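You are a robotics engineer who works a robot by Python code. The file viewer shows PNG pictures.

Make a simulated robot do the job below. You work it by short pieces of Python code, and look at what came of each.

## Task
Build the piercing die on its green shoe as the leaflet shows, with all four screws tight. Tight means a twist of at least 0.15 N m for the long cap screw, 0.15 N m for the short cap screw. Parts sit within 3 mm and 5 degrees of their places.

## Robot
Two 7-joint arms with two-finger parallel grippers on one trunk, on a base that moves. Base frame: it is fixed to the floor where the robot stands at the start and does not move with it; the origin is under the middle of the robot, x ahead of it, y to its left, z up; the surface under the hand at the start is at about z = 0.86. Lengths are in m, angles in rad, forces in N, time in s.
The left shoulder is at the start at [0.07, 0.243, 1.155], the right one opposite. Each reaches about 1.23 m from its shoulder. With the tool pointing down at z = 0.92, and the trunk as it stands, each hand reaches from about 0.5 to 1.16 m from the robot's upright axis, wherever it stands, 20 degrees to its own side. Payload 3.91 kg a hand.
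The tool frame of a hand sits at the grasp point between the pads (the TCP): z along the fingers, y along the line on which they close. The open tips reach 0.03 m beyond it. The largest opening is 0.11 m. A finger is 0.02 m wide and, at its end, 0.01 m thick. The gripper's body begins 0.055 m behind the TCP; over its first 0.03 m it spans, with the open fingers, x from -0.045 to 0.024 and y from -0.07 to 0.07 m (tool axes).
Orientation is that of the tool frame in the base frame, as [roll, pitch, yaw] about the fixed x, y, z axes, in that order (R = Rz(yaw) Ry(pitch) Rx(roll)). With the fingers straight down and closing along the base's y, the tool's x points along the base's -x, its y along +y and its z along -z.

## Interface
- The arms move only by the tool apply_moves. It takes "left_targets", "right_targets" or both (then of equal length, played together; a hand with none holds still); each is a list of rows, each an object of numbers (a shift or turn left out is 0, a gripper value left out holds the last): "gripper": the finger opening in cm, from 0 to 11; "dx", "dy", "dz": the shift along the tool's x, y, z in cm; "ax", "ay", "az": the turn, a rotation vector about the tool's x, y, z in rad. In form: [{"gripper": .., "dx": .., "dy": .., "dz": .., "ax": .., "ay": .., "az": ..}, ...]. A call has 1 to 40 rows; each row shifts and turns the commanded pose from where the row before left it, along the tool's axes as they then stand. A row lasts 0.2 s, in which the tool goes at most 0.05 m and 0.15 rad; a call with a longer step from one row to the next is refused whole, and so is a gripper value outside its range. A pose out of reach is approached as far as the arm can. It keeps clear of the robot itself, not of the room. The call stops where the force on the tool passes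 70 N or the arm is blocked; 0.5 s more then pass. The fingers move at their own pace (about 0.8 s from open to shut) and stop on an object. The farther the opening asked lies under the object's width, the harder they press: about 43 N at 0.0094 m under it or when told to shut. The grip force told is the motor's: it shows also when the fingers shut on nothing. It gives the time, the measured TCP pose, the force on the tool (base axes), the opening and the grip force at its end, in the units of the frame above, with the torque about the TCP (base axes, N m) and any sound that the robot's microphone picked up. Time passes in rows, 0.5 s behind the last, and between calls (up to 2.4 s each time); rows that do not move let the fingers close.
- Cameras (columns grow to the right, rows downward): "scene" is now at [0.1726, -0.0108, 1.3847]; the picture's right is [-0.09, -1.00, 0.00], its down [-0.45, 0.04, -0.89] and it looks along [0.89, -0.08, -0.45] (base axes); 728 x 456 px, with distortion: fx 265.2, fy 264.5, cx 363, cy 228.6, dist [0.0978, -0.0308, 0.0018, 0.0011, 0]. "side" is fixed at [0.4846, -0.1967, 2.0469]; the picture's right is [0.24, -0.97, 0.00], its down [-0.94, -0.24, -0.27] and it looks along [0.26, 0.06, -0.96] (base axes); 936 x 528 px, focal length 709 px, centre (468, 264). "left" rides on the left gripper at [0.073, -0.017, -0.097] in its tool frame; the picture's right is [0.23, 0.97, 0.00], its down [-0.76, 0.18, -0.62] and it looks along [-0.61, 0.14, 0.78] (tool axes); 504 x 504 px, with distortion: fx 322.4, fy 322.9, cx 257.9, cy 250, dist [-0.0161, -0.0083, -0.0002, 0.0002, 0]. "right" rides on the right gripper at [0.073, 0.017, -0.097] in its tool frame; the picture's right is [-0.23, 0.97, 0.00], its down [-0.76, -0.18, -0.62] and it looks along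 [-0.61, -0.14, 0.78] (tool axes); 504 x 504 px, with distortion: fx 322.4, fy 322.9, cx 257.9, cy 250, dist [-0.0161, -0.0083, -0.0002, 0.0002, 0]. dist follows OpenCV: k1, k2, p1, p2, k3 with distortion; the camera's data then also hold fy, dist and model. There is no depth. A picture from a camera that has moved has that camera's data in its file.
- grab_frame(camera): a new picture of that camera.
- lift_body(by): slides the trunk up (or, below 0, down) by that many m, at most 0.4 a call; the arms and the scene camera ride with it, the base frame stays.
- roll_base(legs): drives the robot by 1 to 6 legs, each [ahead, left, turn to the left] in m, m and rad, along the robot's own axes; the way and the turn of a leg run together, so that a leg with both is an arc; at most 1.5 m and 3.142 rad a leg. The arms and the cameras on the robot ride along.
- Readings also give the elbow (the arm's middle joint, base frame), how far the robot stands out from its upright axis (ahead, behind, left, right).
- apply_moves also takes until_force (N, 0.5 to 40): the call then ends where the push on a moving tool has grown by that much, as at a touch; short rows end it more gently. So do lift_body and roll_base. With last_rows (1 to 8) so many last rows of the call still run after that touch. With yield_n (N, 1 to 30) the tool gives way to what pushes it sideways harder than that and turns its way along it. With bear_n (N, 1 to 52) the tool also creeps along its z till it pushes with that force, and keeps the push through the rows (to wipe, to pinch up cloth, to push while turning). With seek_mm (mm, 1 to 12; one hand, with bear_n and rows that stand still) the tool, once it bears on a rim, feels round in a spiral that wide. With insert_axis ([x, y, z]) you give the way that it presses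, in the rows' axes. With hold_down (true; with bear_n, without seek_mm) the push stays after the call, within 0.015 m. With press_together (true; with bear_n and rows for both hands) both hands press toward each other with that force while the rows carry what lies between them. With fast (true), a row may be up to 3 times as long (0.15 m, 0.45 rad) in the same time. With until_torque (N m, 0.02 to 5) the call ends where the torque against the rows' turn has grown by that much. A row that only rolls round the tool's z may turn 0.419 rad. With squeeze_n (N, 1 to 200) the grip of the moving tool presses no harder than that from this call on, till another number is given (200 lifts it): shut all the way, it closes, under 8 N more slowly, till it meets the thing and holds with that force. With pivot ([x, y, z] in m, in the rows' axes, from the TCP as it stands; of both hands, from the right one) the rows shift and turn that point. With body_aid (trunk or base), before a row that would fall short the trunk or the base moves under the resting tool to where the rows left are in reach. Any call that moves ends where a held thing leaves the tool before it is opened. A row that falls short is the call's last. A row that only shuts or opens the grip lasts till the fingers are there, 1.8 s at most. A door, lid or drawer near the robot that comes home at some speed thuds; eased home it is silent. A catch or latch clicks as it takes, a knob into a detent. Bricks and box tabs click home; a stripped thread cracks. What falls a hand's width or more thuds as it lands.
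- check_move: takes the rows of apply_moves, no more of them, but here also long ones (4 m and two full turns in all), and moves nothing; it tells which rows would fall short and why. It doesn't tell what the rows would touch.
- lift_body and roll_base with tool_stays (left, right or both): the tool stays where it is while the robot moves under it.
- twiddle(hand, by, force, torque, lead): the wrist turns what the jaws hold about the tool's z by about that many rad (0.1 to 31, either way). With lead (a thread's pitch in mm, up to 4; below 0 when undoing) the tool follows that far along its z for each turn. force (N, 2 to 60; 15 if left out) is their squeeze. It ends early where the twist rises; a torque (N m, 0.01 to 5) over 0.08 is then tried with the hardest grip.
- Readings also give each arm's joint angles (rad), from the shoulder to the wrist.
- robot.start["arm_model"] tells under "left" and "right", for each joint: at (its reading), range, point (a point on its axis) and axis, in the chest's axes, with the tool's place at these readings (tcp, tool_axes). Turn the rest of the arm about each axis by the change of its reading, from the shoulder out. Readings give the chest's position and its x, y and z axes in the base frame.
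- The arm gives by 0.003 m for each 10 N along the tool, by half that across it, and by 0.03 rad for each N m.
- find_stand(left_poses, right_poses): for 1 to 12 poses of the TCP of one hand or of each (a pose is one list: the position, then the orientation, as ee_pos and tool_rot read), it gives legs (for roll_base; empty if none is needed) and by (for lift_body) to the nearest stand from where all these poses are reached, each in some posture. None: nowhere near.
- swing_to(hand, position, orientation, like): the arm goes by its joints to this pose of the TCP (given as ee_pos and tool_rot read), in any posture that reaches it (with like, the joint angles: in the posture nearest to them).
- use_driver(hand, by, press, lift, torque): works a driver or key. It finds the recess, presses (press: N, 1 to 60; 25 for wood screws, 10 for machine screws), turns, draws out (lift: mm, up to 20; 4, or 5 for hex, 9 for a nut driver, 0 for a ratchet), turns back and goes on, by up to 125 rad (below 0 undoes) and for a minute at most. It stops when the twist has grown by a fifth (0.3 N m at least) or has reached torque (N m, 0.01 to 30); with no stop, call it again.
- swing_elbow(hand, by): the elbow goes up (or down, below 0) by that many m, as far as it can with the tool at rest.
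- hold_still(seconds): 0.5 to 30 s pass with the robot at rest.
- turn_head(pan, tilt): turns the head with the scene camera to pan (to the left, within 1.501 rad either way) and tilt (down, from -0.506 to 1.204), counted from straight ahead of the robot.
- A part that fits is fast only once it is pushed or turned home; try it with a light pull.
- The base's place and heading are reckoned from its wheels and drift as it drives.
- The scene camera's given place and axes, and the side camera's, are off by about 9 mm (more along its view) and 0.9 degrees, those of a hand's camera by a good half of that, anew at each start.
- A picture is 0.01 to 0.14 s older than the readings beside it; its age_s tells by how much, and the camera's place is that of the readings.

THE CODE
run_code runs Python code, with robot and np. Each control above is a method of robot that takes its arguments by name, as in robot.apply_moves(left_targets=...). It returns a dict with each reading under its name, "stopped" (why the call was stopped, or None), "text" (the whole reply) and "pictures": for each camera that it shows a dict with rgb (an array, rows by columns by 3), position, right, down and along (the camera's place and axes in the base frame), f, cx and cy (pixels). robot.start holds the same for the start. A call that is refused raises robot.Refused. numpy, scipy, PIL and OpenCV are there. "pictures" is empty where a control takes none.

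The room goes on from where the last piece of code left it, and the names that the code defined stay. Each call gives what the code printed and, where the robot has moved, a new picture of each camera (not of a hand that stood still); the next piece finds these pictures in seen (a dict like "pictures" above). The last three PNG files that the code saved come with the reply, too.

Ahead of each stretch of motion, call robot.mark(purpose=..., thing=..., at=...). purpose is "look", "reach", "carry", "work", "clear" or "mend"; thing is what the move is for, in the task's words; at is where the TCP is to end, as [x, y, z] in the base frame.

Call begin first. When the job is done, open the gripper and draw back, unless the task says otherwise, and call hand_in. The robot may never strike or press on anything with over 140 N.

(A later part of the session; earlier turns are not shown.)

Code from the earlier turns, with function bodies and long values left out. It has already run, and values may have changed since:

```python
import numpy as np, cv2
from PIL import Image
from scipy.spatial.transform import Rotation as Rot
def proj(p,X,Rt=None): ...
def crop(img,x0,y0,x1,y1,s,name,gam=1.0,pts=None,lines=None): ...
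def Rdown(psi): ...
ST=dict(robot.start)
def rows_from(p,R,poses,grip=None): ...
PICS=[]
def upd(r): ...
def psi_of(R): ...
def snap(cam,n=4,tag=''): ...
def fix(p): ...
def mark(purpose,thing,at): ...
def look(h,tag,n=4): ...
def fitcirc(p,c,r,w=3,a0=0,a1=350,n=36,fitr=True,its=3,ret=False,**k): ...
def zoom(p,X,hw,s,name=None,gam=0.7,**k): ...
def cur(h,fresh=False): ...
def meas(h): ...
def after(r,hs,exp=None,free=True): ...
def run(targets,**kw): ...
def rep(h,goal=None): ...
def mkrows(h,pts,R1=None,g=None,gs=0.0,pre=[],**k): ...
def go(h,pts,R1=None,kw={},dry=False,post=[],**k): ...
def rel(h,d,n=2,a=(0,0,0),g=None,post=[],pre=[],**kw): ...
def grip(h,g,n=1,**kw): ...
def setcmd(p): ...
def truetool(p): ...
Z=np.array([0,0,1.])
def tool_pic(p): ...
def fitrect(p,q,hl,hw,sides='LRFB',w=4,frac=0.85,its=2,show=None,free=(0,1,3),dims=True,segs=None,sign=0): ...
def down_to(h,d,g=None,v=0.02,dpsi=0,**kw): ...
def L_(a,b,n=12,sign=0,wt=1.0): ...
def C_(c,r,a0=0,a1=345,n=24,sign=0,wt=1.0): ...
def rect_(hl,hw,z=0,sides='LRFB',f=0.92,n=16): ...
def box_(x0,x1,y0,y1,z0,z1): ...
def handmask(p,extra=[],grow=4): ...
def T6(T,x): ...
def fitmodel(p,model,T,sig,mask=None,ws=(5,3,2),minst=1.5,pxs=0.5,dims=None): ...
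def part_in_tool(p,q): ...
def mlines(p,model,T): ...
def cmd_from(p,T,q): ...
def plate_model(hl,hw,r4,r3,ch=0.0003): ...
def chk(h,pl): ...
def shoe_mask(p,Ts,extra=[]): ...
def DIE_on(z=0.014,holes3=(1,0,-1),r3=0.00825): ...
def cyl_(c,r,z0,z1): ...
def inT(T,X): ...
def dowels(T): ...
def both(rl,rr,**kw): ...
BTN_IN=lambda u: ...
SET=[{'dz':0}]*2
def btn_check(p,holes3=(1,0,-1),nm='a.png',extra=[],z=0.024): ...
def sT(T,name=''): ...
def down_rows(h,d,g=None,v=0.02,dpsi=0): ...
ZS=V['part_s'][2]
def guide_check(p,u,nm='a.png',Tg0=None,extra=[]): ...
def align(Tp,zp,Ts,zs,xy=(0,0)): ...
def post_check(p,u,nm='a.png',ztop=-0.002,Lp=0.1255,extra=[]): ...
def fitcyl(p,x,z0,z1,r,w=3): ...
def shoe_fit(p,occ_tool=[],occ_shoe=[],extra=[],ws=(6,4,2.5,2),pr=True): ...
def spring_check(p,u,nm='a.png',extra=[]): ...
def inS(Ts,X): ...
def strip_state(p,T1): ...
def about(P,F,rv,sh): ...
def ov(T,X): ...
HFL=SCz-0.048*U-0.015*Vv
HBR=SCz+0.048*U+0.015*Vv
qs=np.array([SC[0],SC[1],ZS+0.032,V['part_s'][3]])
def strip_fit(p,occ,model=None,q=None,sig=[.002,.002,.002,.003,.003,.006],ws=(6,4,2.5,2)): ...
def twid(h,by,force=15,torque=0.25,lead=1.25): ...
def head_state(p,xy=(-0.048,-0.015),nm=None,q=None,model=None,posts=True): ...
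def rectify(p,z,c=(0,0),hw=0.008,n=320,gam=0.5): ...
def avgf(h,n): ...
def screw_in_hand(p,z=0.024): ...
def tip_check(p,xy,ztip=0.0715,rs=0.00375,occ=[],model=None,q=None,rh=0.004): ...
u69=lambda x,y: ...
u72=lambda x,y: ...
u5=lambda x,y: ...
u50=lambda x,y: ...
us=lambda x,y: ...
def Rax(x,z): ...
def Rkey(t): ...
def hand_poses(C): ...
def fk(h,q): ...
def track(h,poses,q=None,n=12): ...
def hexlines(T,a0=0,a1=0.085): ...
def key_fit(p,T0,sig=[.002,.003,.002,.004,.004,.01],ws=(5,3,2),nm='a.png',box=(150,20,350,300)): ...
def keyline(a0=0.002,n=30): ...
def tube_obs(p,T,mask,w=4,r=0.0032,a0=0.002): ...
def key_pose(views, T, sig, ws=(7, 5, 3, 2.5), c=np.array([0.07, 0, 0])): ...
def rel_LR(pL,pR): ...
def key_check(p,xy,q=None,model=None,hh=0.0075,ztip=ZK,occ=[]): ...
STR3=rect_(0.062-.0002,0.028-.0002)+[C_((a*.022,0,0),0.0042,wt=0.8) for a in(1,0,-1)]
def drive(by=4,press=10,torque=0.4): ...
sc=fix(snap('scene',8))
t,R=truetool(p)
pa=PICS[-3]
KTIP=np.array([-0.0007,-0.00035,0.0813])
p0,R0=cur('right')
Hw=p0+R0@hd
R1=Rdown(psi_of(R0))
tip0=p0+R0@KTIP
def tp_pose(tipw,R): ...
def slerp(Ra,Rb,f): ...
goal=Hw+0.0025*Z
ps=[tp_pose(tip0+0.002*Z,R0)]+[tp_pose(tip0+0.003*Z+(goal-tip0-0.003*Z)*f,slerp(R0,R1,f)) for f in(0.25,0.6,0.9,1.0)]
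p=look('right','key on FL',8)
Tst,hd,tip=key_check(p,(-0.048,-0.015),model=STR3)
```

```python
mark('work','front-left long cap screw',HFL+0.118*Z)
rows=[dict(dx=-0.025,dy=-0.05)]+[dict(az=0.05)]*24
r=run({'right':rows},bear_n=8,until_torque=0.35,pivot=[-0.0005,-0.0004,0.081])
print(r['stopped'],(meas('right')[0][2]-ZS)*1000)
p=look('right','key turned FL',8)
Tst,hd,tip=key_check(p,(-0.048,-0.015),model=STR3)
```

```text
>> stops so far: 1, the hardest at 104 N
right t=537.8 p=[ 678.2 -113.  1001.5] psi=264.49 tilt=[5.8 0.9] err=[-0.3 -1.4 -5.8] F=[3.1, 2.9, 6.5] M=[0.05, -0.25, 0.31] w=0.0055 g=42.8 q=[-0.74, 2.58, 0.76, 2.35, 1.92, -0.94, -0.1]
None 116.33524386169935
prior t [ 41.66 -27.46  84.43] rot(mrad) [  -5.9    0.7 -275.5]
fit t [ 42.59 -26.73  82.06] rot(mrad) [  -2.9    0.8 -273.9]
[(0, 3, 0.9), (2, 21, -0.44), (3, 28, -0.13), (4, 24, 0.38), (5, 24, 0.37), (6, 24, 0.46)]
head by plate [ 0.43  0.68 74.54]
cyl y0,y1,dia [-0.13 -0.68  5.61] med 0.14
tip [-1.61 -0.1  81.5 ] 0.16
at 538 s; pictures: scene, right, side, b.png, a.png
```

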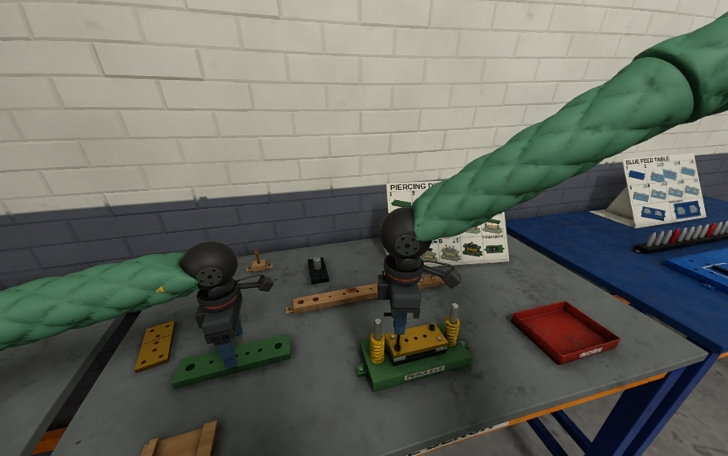

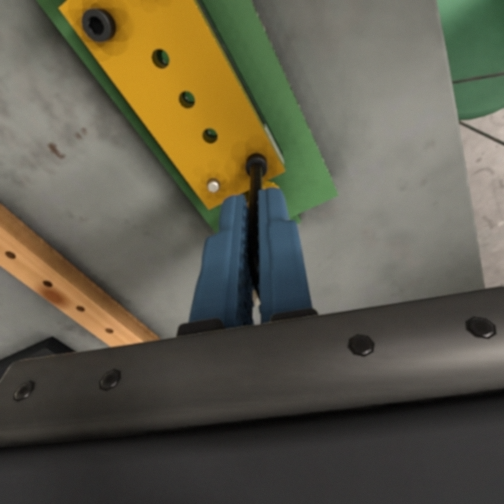

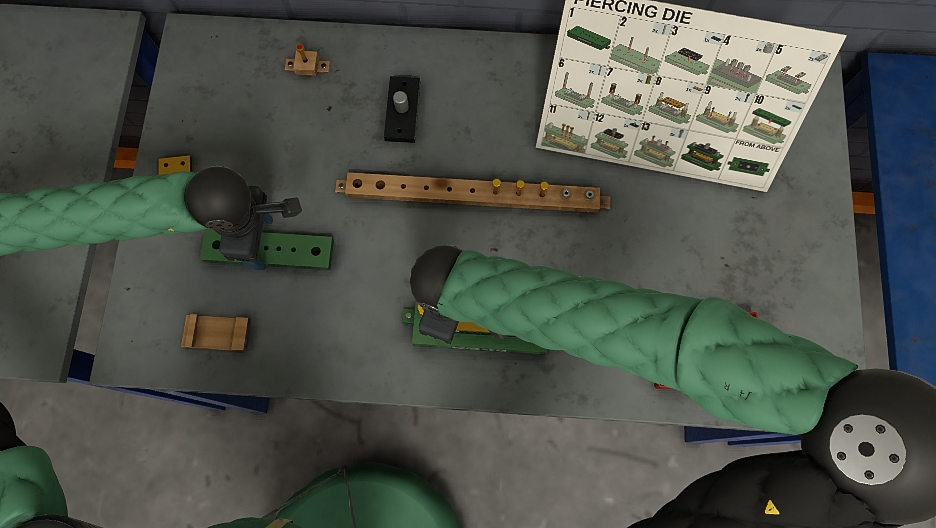

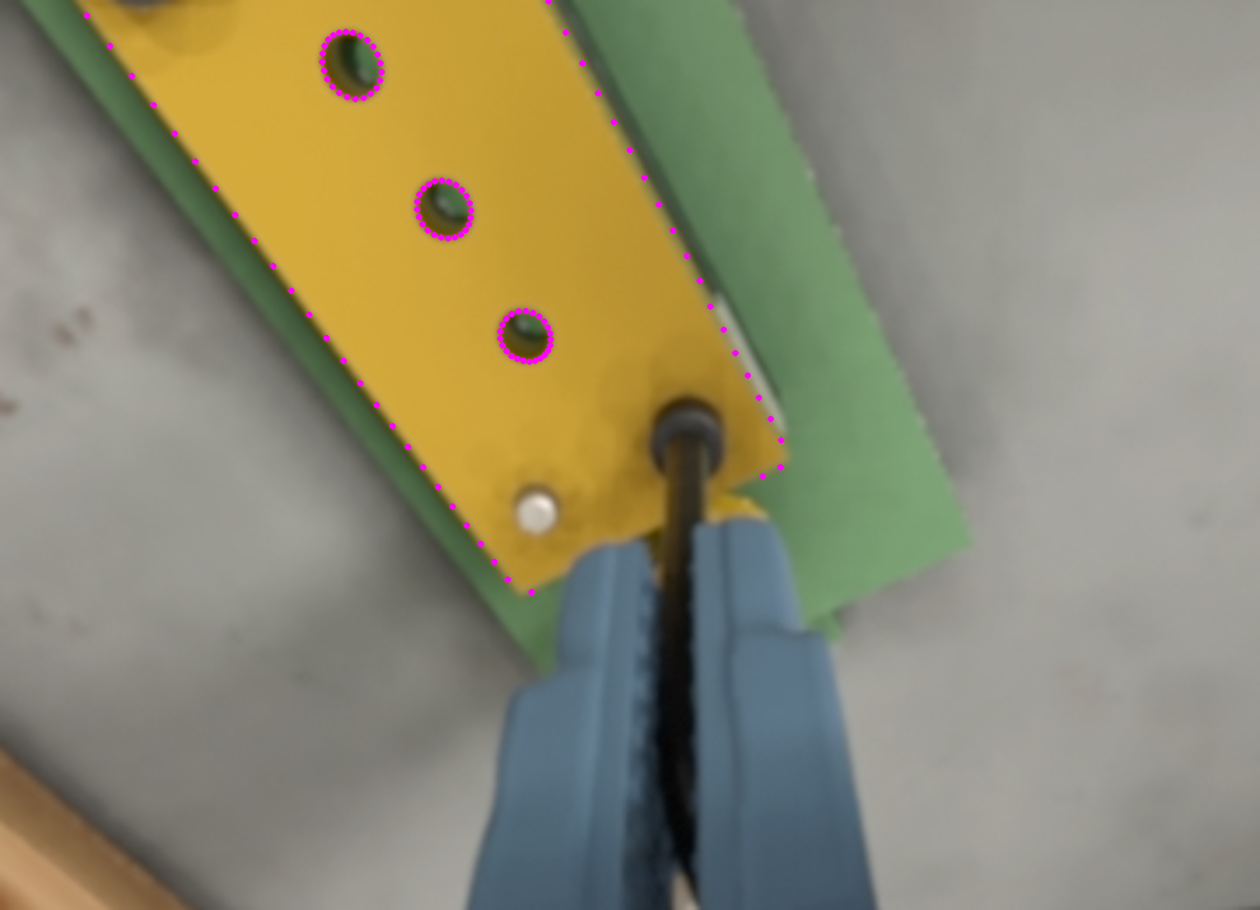

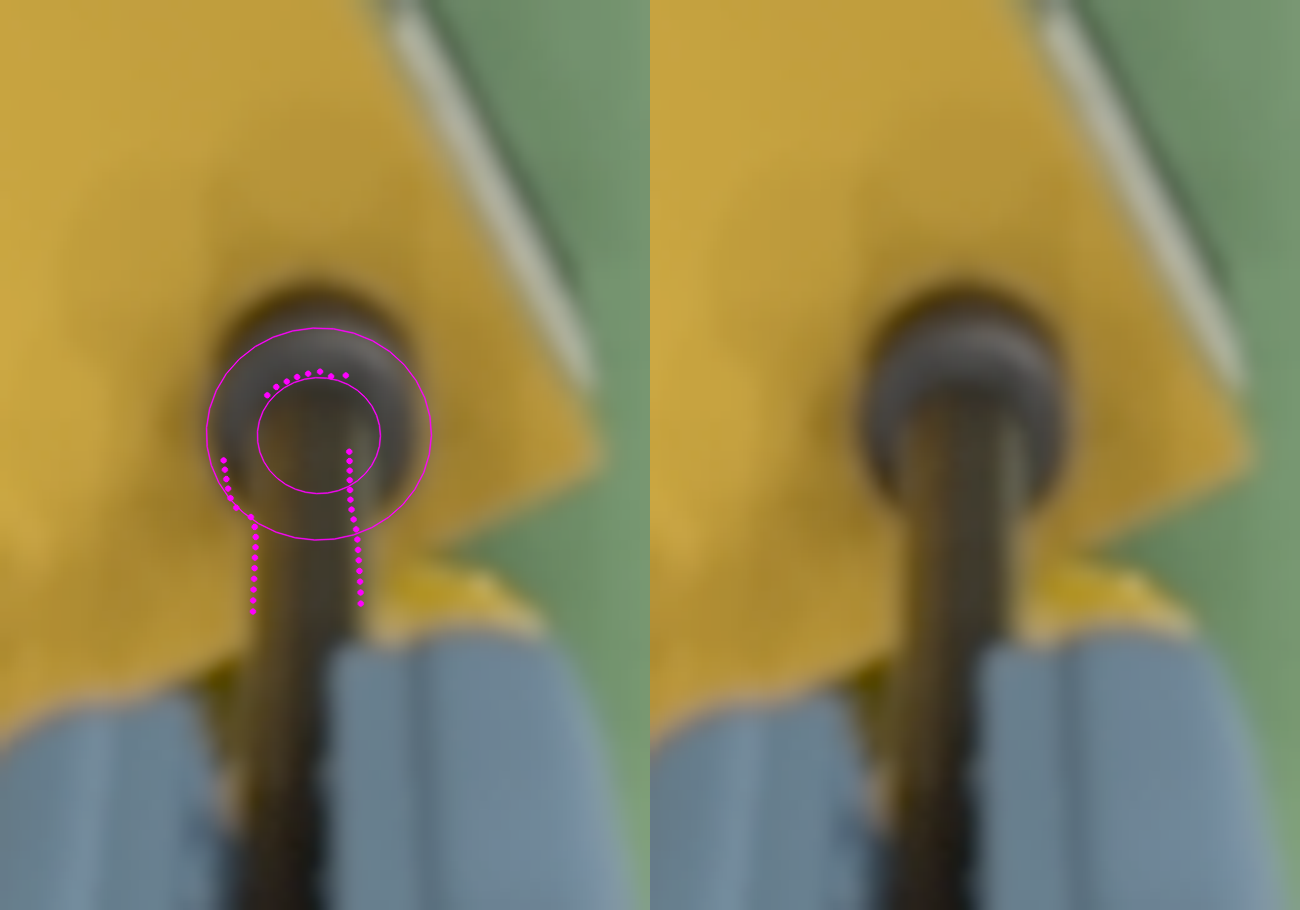

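```python
Ms=[upd(robot.hold_still(seconds=0.5))['right_moment'] for i in range(2)]; print(Ms)
def key_out(up=0.013):
    F=np.array(ST['right_mean force']); R=meas('right')[1]; d=R.T@np.r_[F[:2],0]*0.017
    return run({'right':[dict(az=-0.04,dx=d[0],dy=d[1]),dict(az=-0.03,dz=-0.1)]+[dict(dz=-up*100/4)]*4})
mark('clear','front-left long cap screw',HFL+0.13*Z)
r=key_out()
p=look('right','key out FL',8)
Tst,hd,tip=key_check(p,(-0.048,-0.015),model=STR3)
```

```text
[[0.0, -0.26, 0.31], [-0.01, -0.24, 0.29]]
  >> stops so far: 1, the hardest at 104 N
right t=540.4 p=[ 676.9 -113.1 1013.8] psi=267.89 tilt=[ 0.  -2.7] err=[-1.9 -0.3 -1.7] F=[-0.5, 0.3, -0.6] M=[-0.02, -0.03, 0.0] w=0.0052 g=43.0 q=[-0.85, 2.48, 0.91, 2.34, 1.88, -1.09, -0.11]
prior t [ 42.77 -26.71  96.75] rot(mrad) [   0.2   -2.7 -216.1]
fit t [ 43.43 -25.59  93.72] rot(mrad) [   3.7   -0.8 -214.4]
[(0, 6, 0.48), (2, 21, -0.57), (3, 28, -0.22), (4, 24, 0.12), (5, 24, 0.27), (6, 24, 0.34)]
head by plate [-0.27 -0.7  86.25]
cyl y0,y1,dia [-0.17 -0.21  5.46] med 0.07
tip [-0.65 -0.06 81.5 ] 0.05
at 540 s; pictures: scene, right, side, b.png, a.png
```

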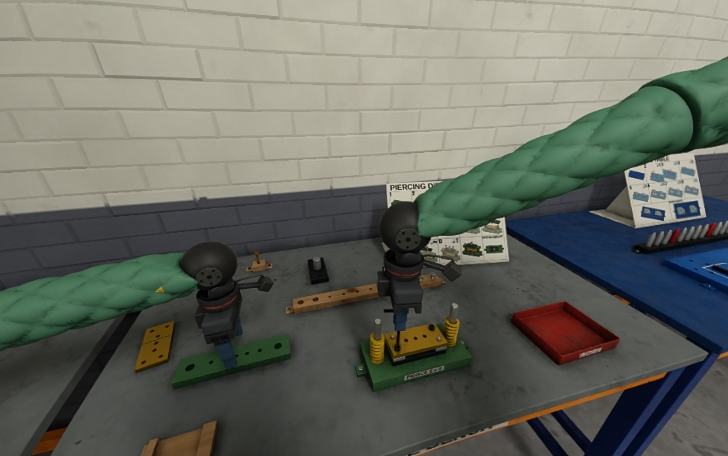

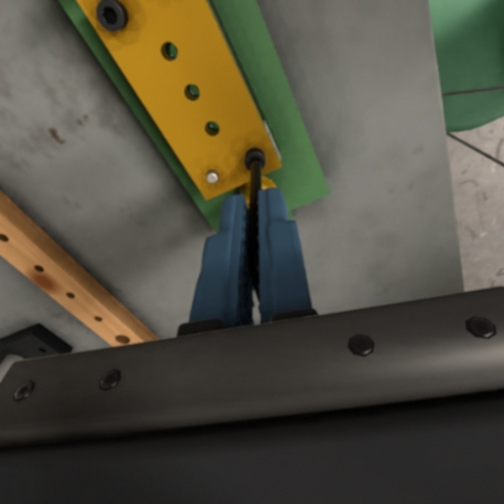

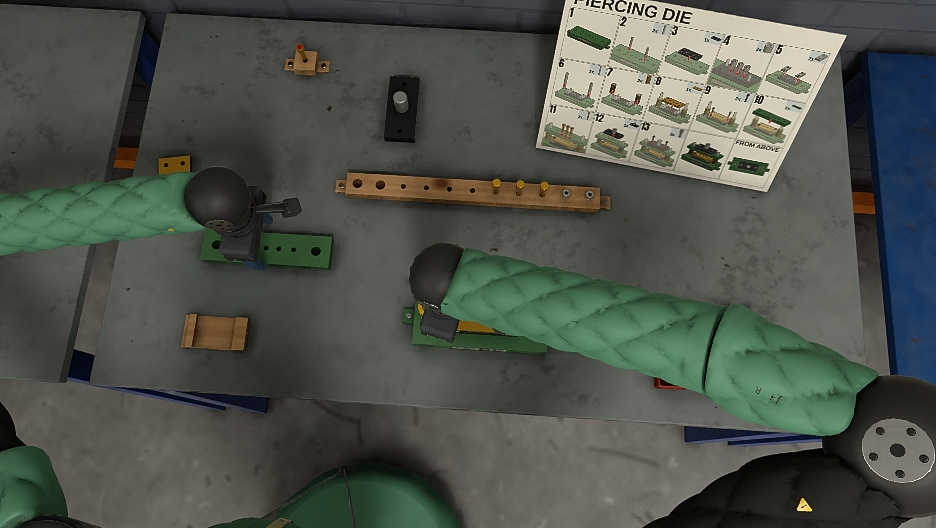

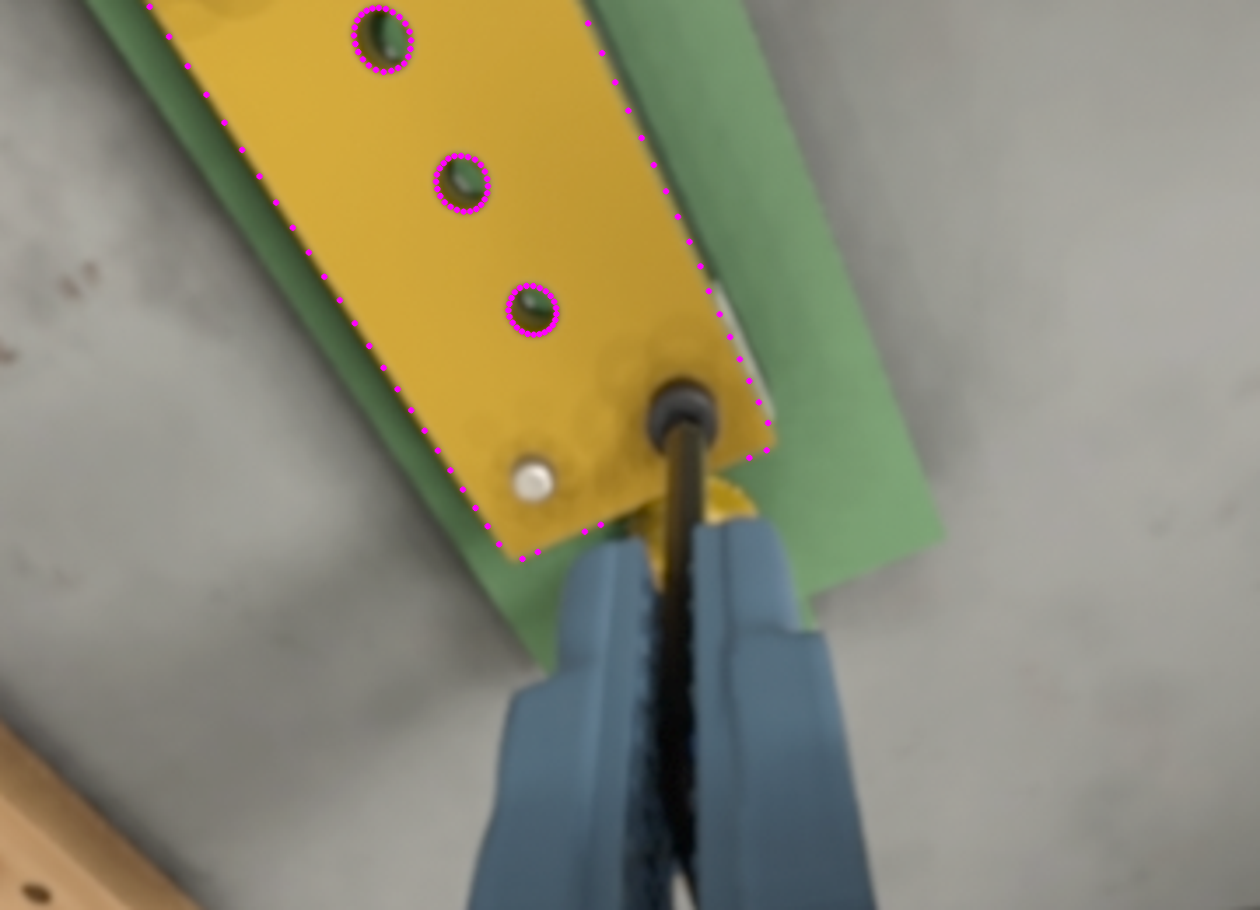

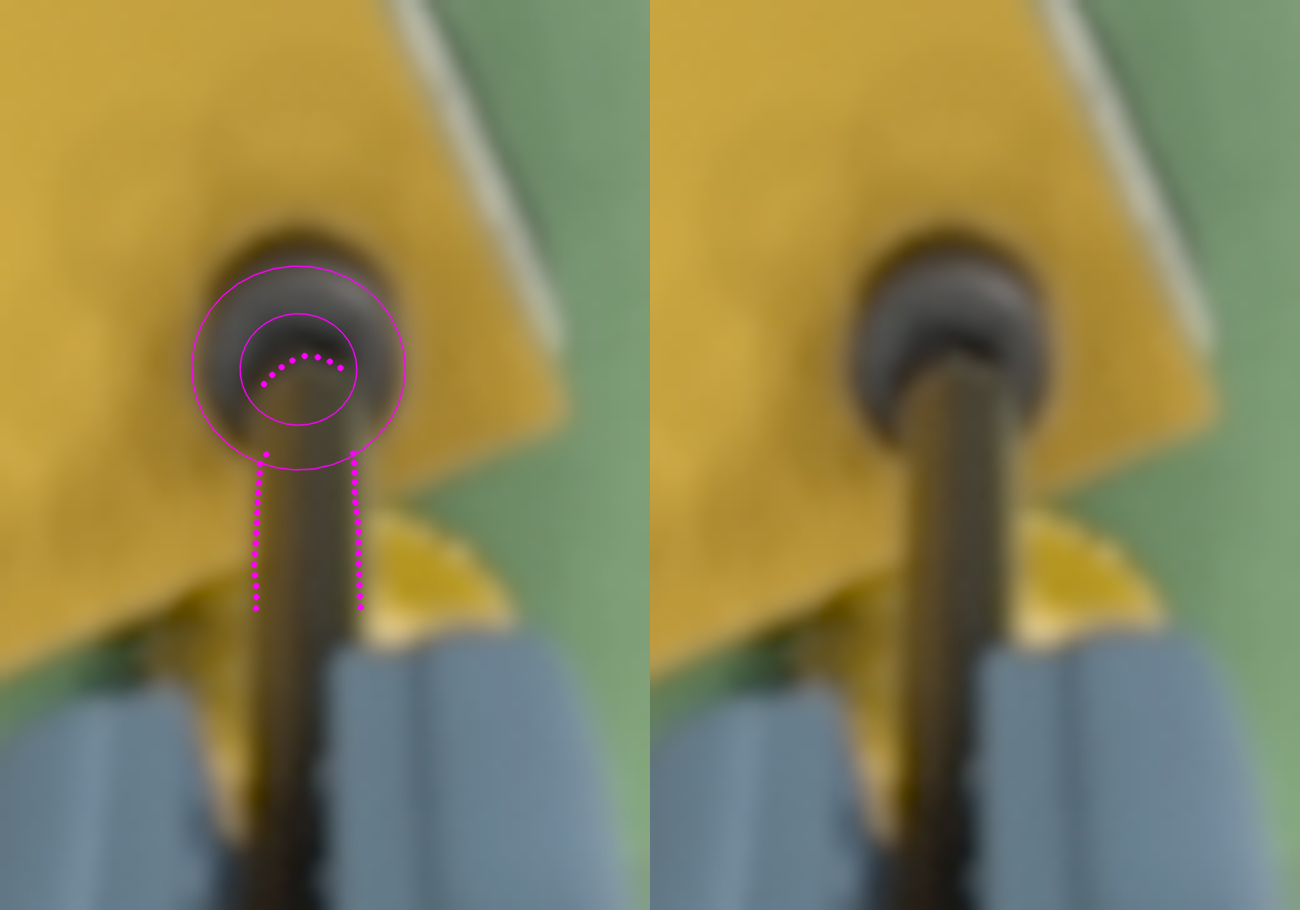

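```python
p0,R0=cur('right'); T=p0+(HBR-HFL)+R0@np.array([0.0002,-0.0005,0.0005])
mark('carry','hex key to the back-right long cap screw',T)
r=go('right',[(p0+T)/2+0.016*Z,T],Rdown(psi_of(R0)),rad=0.05,v=0.03,post=SET)
p=look('right','key over BR',8)
def key_check2(p,xy):
    T0=part_in_tool(p,qs); Ts,e3=shoe_fit(p,[cyl_((0,0),0.005,0.03,0.083)],[box_(-.063,.063,-.029,.029,0,.033),cyl_((0.087,0),0.016,0,0.06),cyl_((-0.087,0),0.016,0,0.06),cyl_((0.087,0),0.009,0,0.104)])
    print('head by shoe',np.round(inT(Ts,np.array([*xy,0.040]))*1000,2))
    return key_check(p,xy,model=STR3)
Tst,hd,tip=key_check2(p,(0.048,0.015))
def head_direct(p,hd):
    tp=tool_pic(dict(p,rgb=255*(p['rgb']/255.)**0.5))
    c,r_,er=fitcirc(tp,hd+[0,0,0.0075],0.0063,w=3,a0=-75,a1=75,n=16,fitr=False); print('head foot',np.round(c*1000,2),round(er,2)); return c
head_direct(p,hd)
q=PICS[-2]; print('same for FL:'); head_direct(q,np.array([-0.00027,-0.0007,0.08625]));
```

```text
>> left_mean force: [-0.26, 0.22, 0.0] | right_mean force: [0.04, 0.21, -0.46] | stops so far: 1, the hardest at 104 N
right t=542.2 p=[ 724.9 -203.  1014.1] psi=267.86 tilt=[ 0.1 -4.2] err=[-0.9 -1.  -0.7] F=[0.3, 0.0, -0.2] M=[-0.03, 0.02, -0.02] w=0.0052 g=42.9 q=[-0.83, 2.31, 0.84, 2.28, 1.85, -1.17, -0.32]
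prior t [-45.59  24.73 128.65] rot(mrad) [   0.2   -4.2 -216.6]
shoe t [-46.1   25.08 128.59] rot(mrad) [   0.8   -3.  -217.9]
[(0, 5, 0.18), (1, 13, 0.01), (2, 27, -0.03), (3, 11, -0.1)]
head by shoe [-2.36  0.08 88.71]
prior t [-45.49  24.64  96.73] rot(mrad) [   0.2   -4.2 -216.6]
fit t [-43.83  24.69  94.77] rot(mrad) [   1.    -1.5 -215.6]
[(0, 3, 0.37), (1, 6, 0.04), (2, 28, -0.12), (3, 5, -0.2), (4, 24, 0.52), (5, 16, 0.4), (6, 11, 0.52)]
head by plate [-0.14 -0.22 87.32]
cyl y0,y1,dia [-0.12 -0.2   5.34] med 0.07
tip [-0.75  0.28 81.5 ] 0.09
head foot [-1.67  0.36 94.82] 0.09
same for FL:
head foot [-0.83 -0.62 93.75] 0.05
at 542 s; pictures: scene, right, side, b.png, a.png
```

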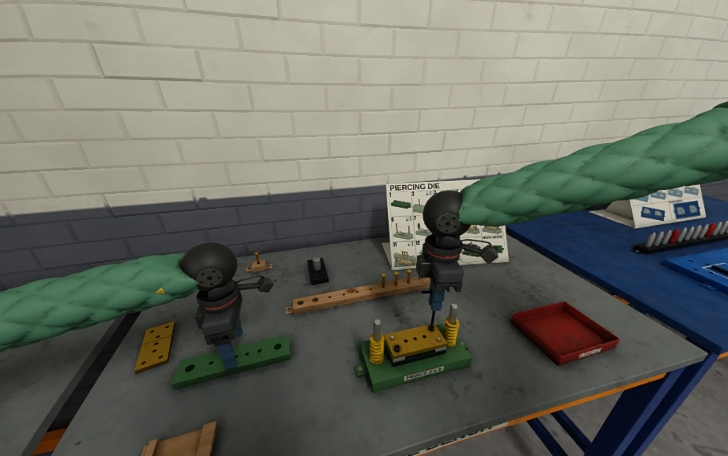

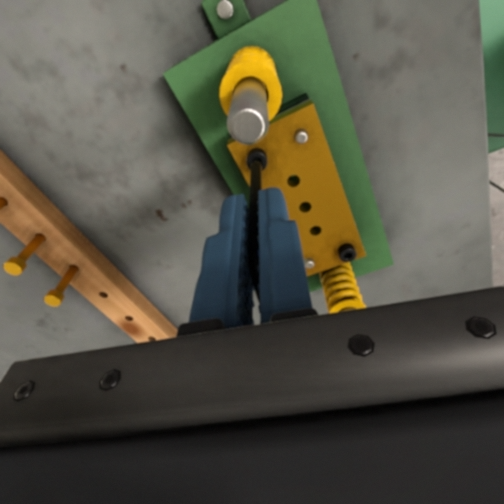

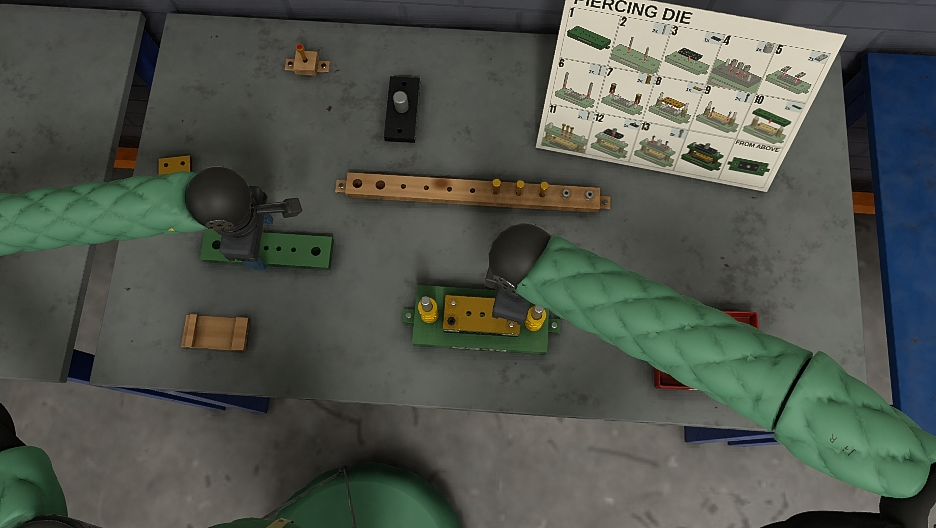

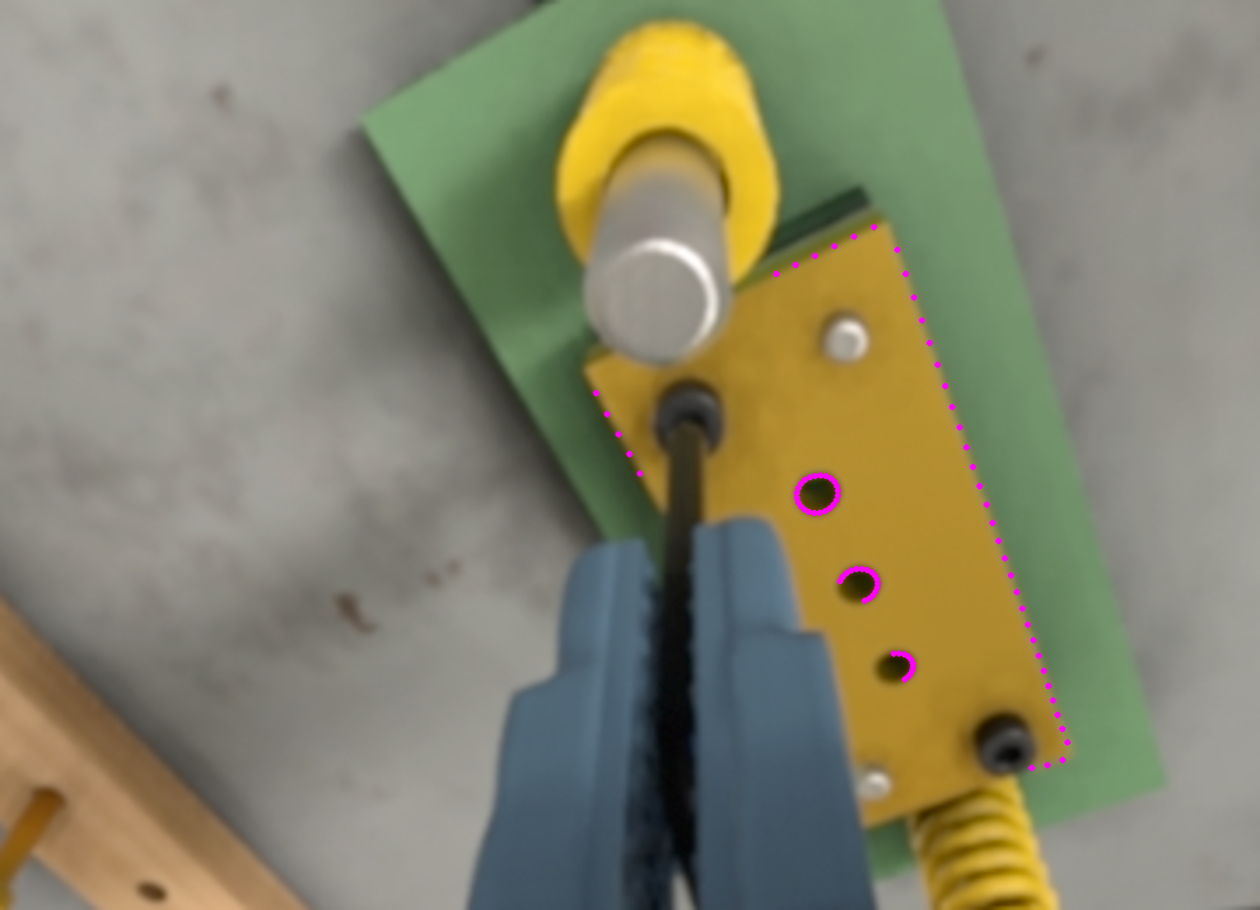

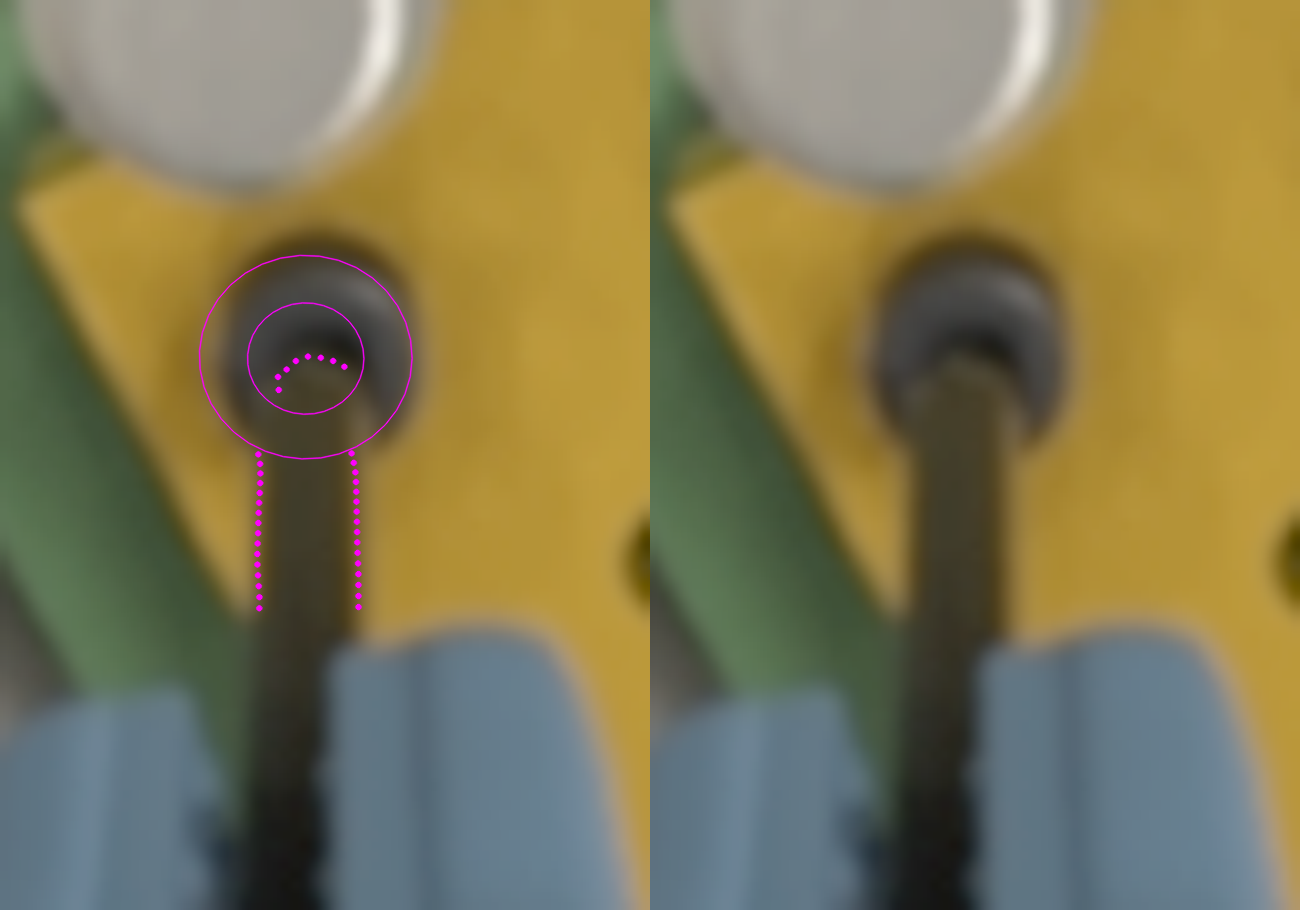

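```python
r=rel('right',[-0.0007,0.0005,0.0045],2,post=SET)
p=look('right','key over BR 2',8)
Tst,hd,tip=key_check(p,(0.048,0.015),model=STR3); c=head_direct(p,hd)
```

```text
>> left_mean force: [0.27, -0.02, 0.35] | right_mean force: [0.23, 0.0, -0.21] | stops so far: 1, the hardest at 104 N
right t=543.3 p=[ 723.5 -202.6 1007.7] psi=267.88 tilt=[-1.6 -2.2] err=[-1.5 -0.9 -2.3] F=[-0.1, -0.9, -0.3] M=[0.0, -0.02, -0.01] w=0.0052 g=43.3 q=[-0.84, 2.31, 0.83, 2.28, 1.84, -1.16, -0.32]
prior t [-44.94  23.08  90.48] rot(mrad) [   1.7   -2.1 -216.3]
fit t [-43.32  23.9   89.71] rot(mrad) [   2.3    0.4 -215.6]
[(0, 3, 0.4), (1, 6, 0.04), (2, 28, -0.12), (3, 5, -0.12), (4, 24, 0.52), (5, 13, 0.46), (6, 7, 0.62)]
head by plate [ 0.36 -1.   82.14]
cyl y0,y1,dia [-0.15 -0.36  5.39] med 0.09
tip [ 0.19 -0.07 81.5 ] 0.26
head foot [-1.14 -0.45 89.64] 0.06
at 543 s; pictures: scene, right, side, b.png, a.png
```

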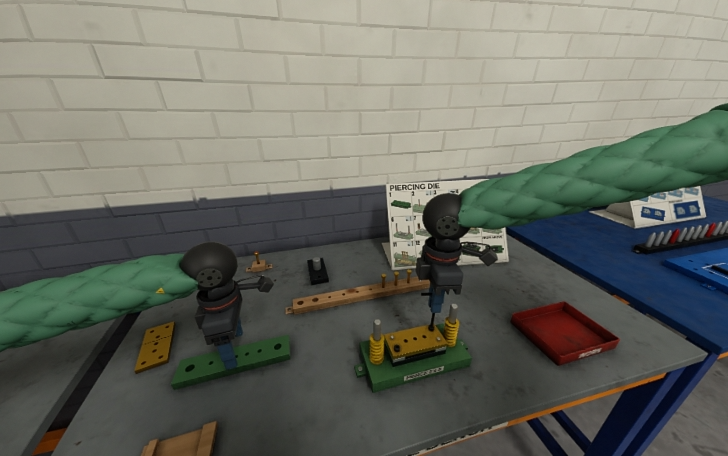

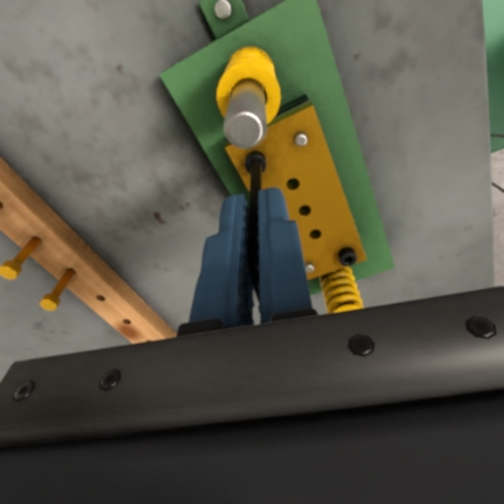

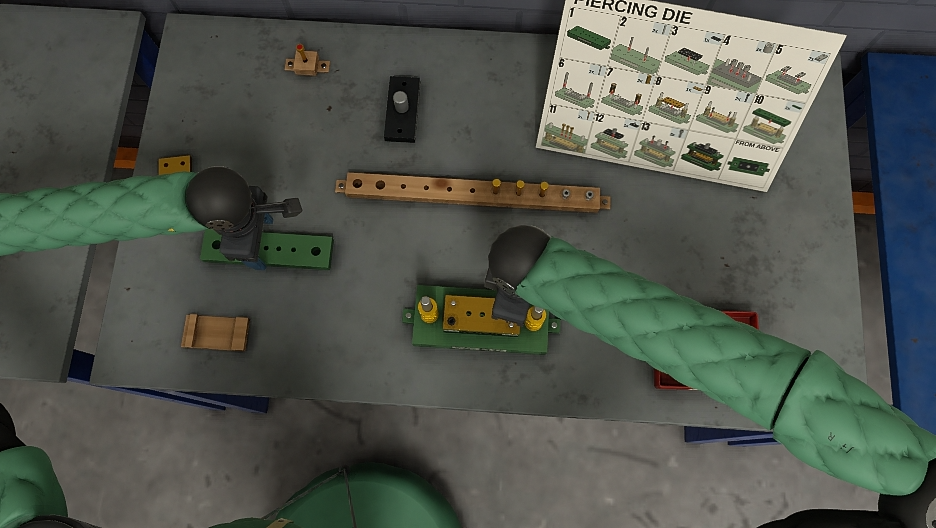

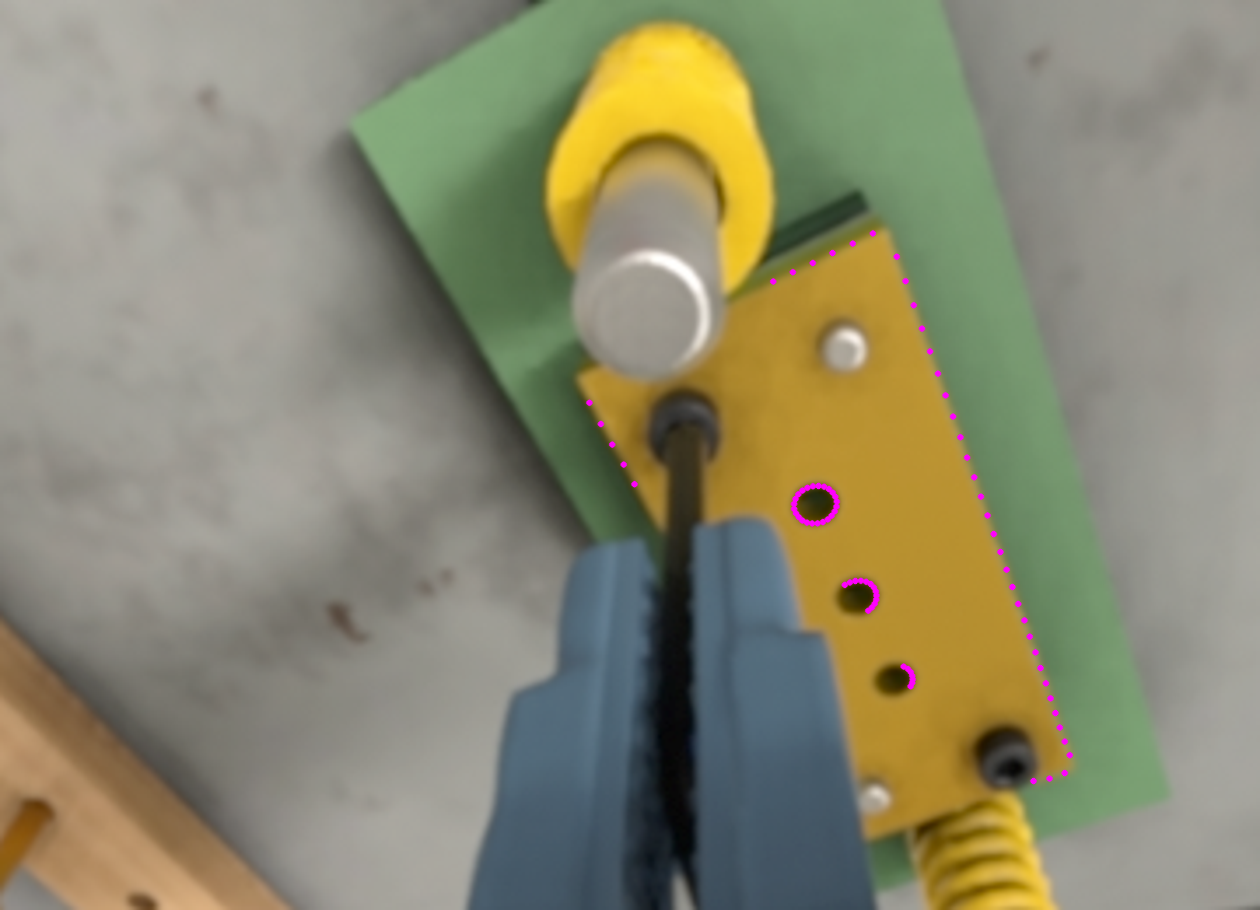

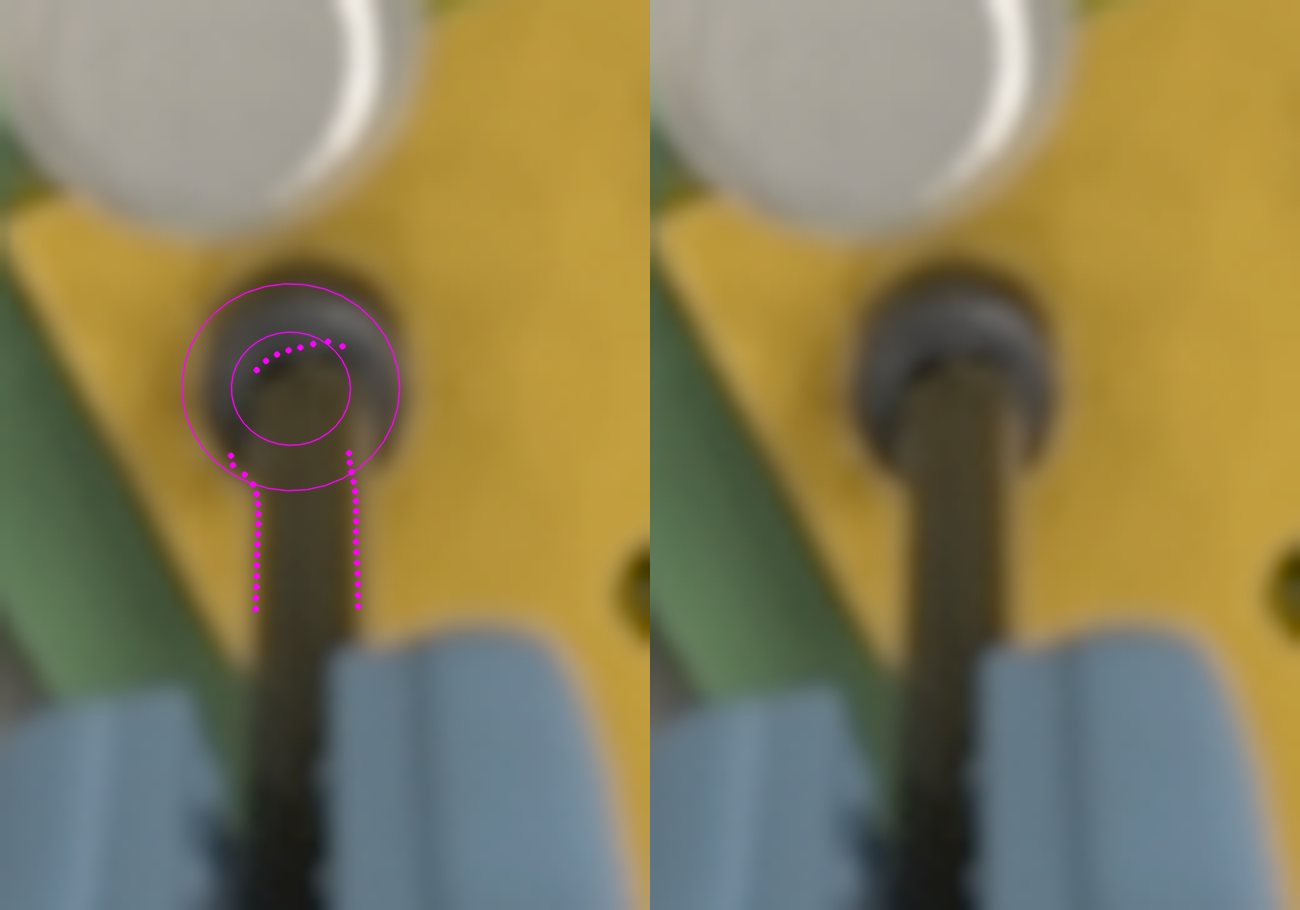

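```python
mark('work','back-right long cap screw',HBR+0.117*Z)
rows=[dict(dx=-0.015,dy=-0.02),dict(dz=0),dict(dz=0)]+[dict(az=0.05)]*30
r=run({'right':rows},bear_n=8,until_torque=0.32,pivot=[-0.0003,-0.0002,0.081])
print(r['stopped'],(meas('right')[0][2]-ZS)*1000)
p=look('right','key turned BR',8)
Tst,hd,tip=key_check(p,(0.048,0.015),model=STR3); c=head_direct(p,hd)
```

```text
>> stops so far: 1, the hardest at 104 N | stopped in row 32 (right hand): the torque grew by the amount asked; the commanded pose is now the measured one
right t=550.9 p=[ 724.5 -201.2 1001.9] psi=192.25 tilt=[-4.8 -4.6] err=[-0.5  0.5 -7.9] F=[-0.5, 0.5, -0.1] M=[0.1, -0.02, -0.02] w=0.0055 g=43.5 q=[-0.73, 2.41, 0.67, 2.28, 1.91, -1.02, 0.96]
stopped in row 32 (right hand): the torque grew by the amount asked; the commanded pose is now the measured one 116.78027413277326
prior t [12.17 48.23 84.68] rot(mrad) [    1.6    -7.2 -1536.2]
fit t [13.19 47.42 83.31] rot(mrad) [    6.4   -10.6 -1534. ]
[(0, 9, 0.12), (1, 16, 0.14), (2, 28, -0.28), (3, 24, -0.35), (4, 24, 0.33), (5, 24, 0.25), (6, 24, 0.45)]
head by plate [ 0.04 -1.12 75.79]
cyl y0,y1,dia [-0.13 -0.47  5.6 ] med 0.18
tip [-0.18 -0.52 81.5 ] 0.08
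head foot [-0.07  0.46 83.29] 0.06
at 551 s; pictures: scene, right, side, b.png, a.png
```

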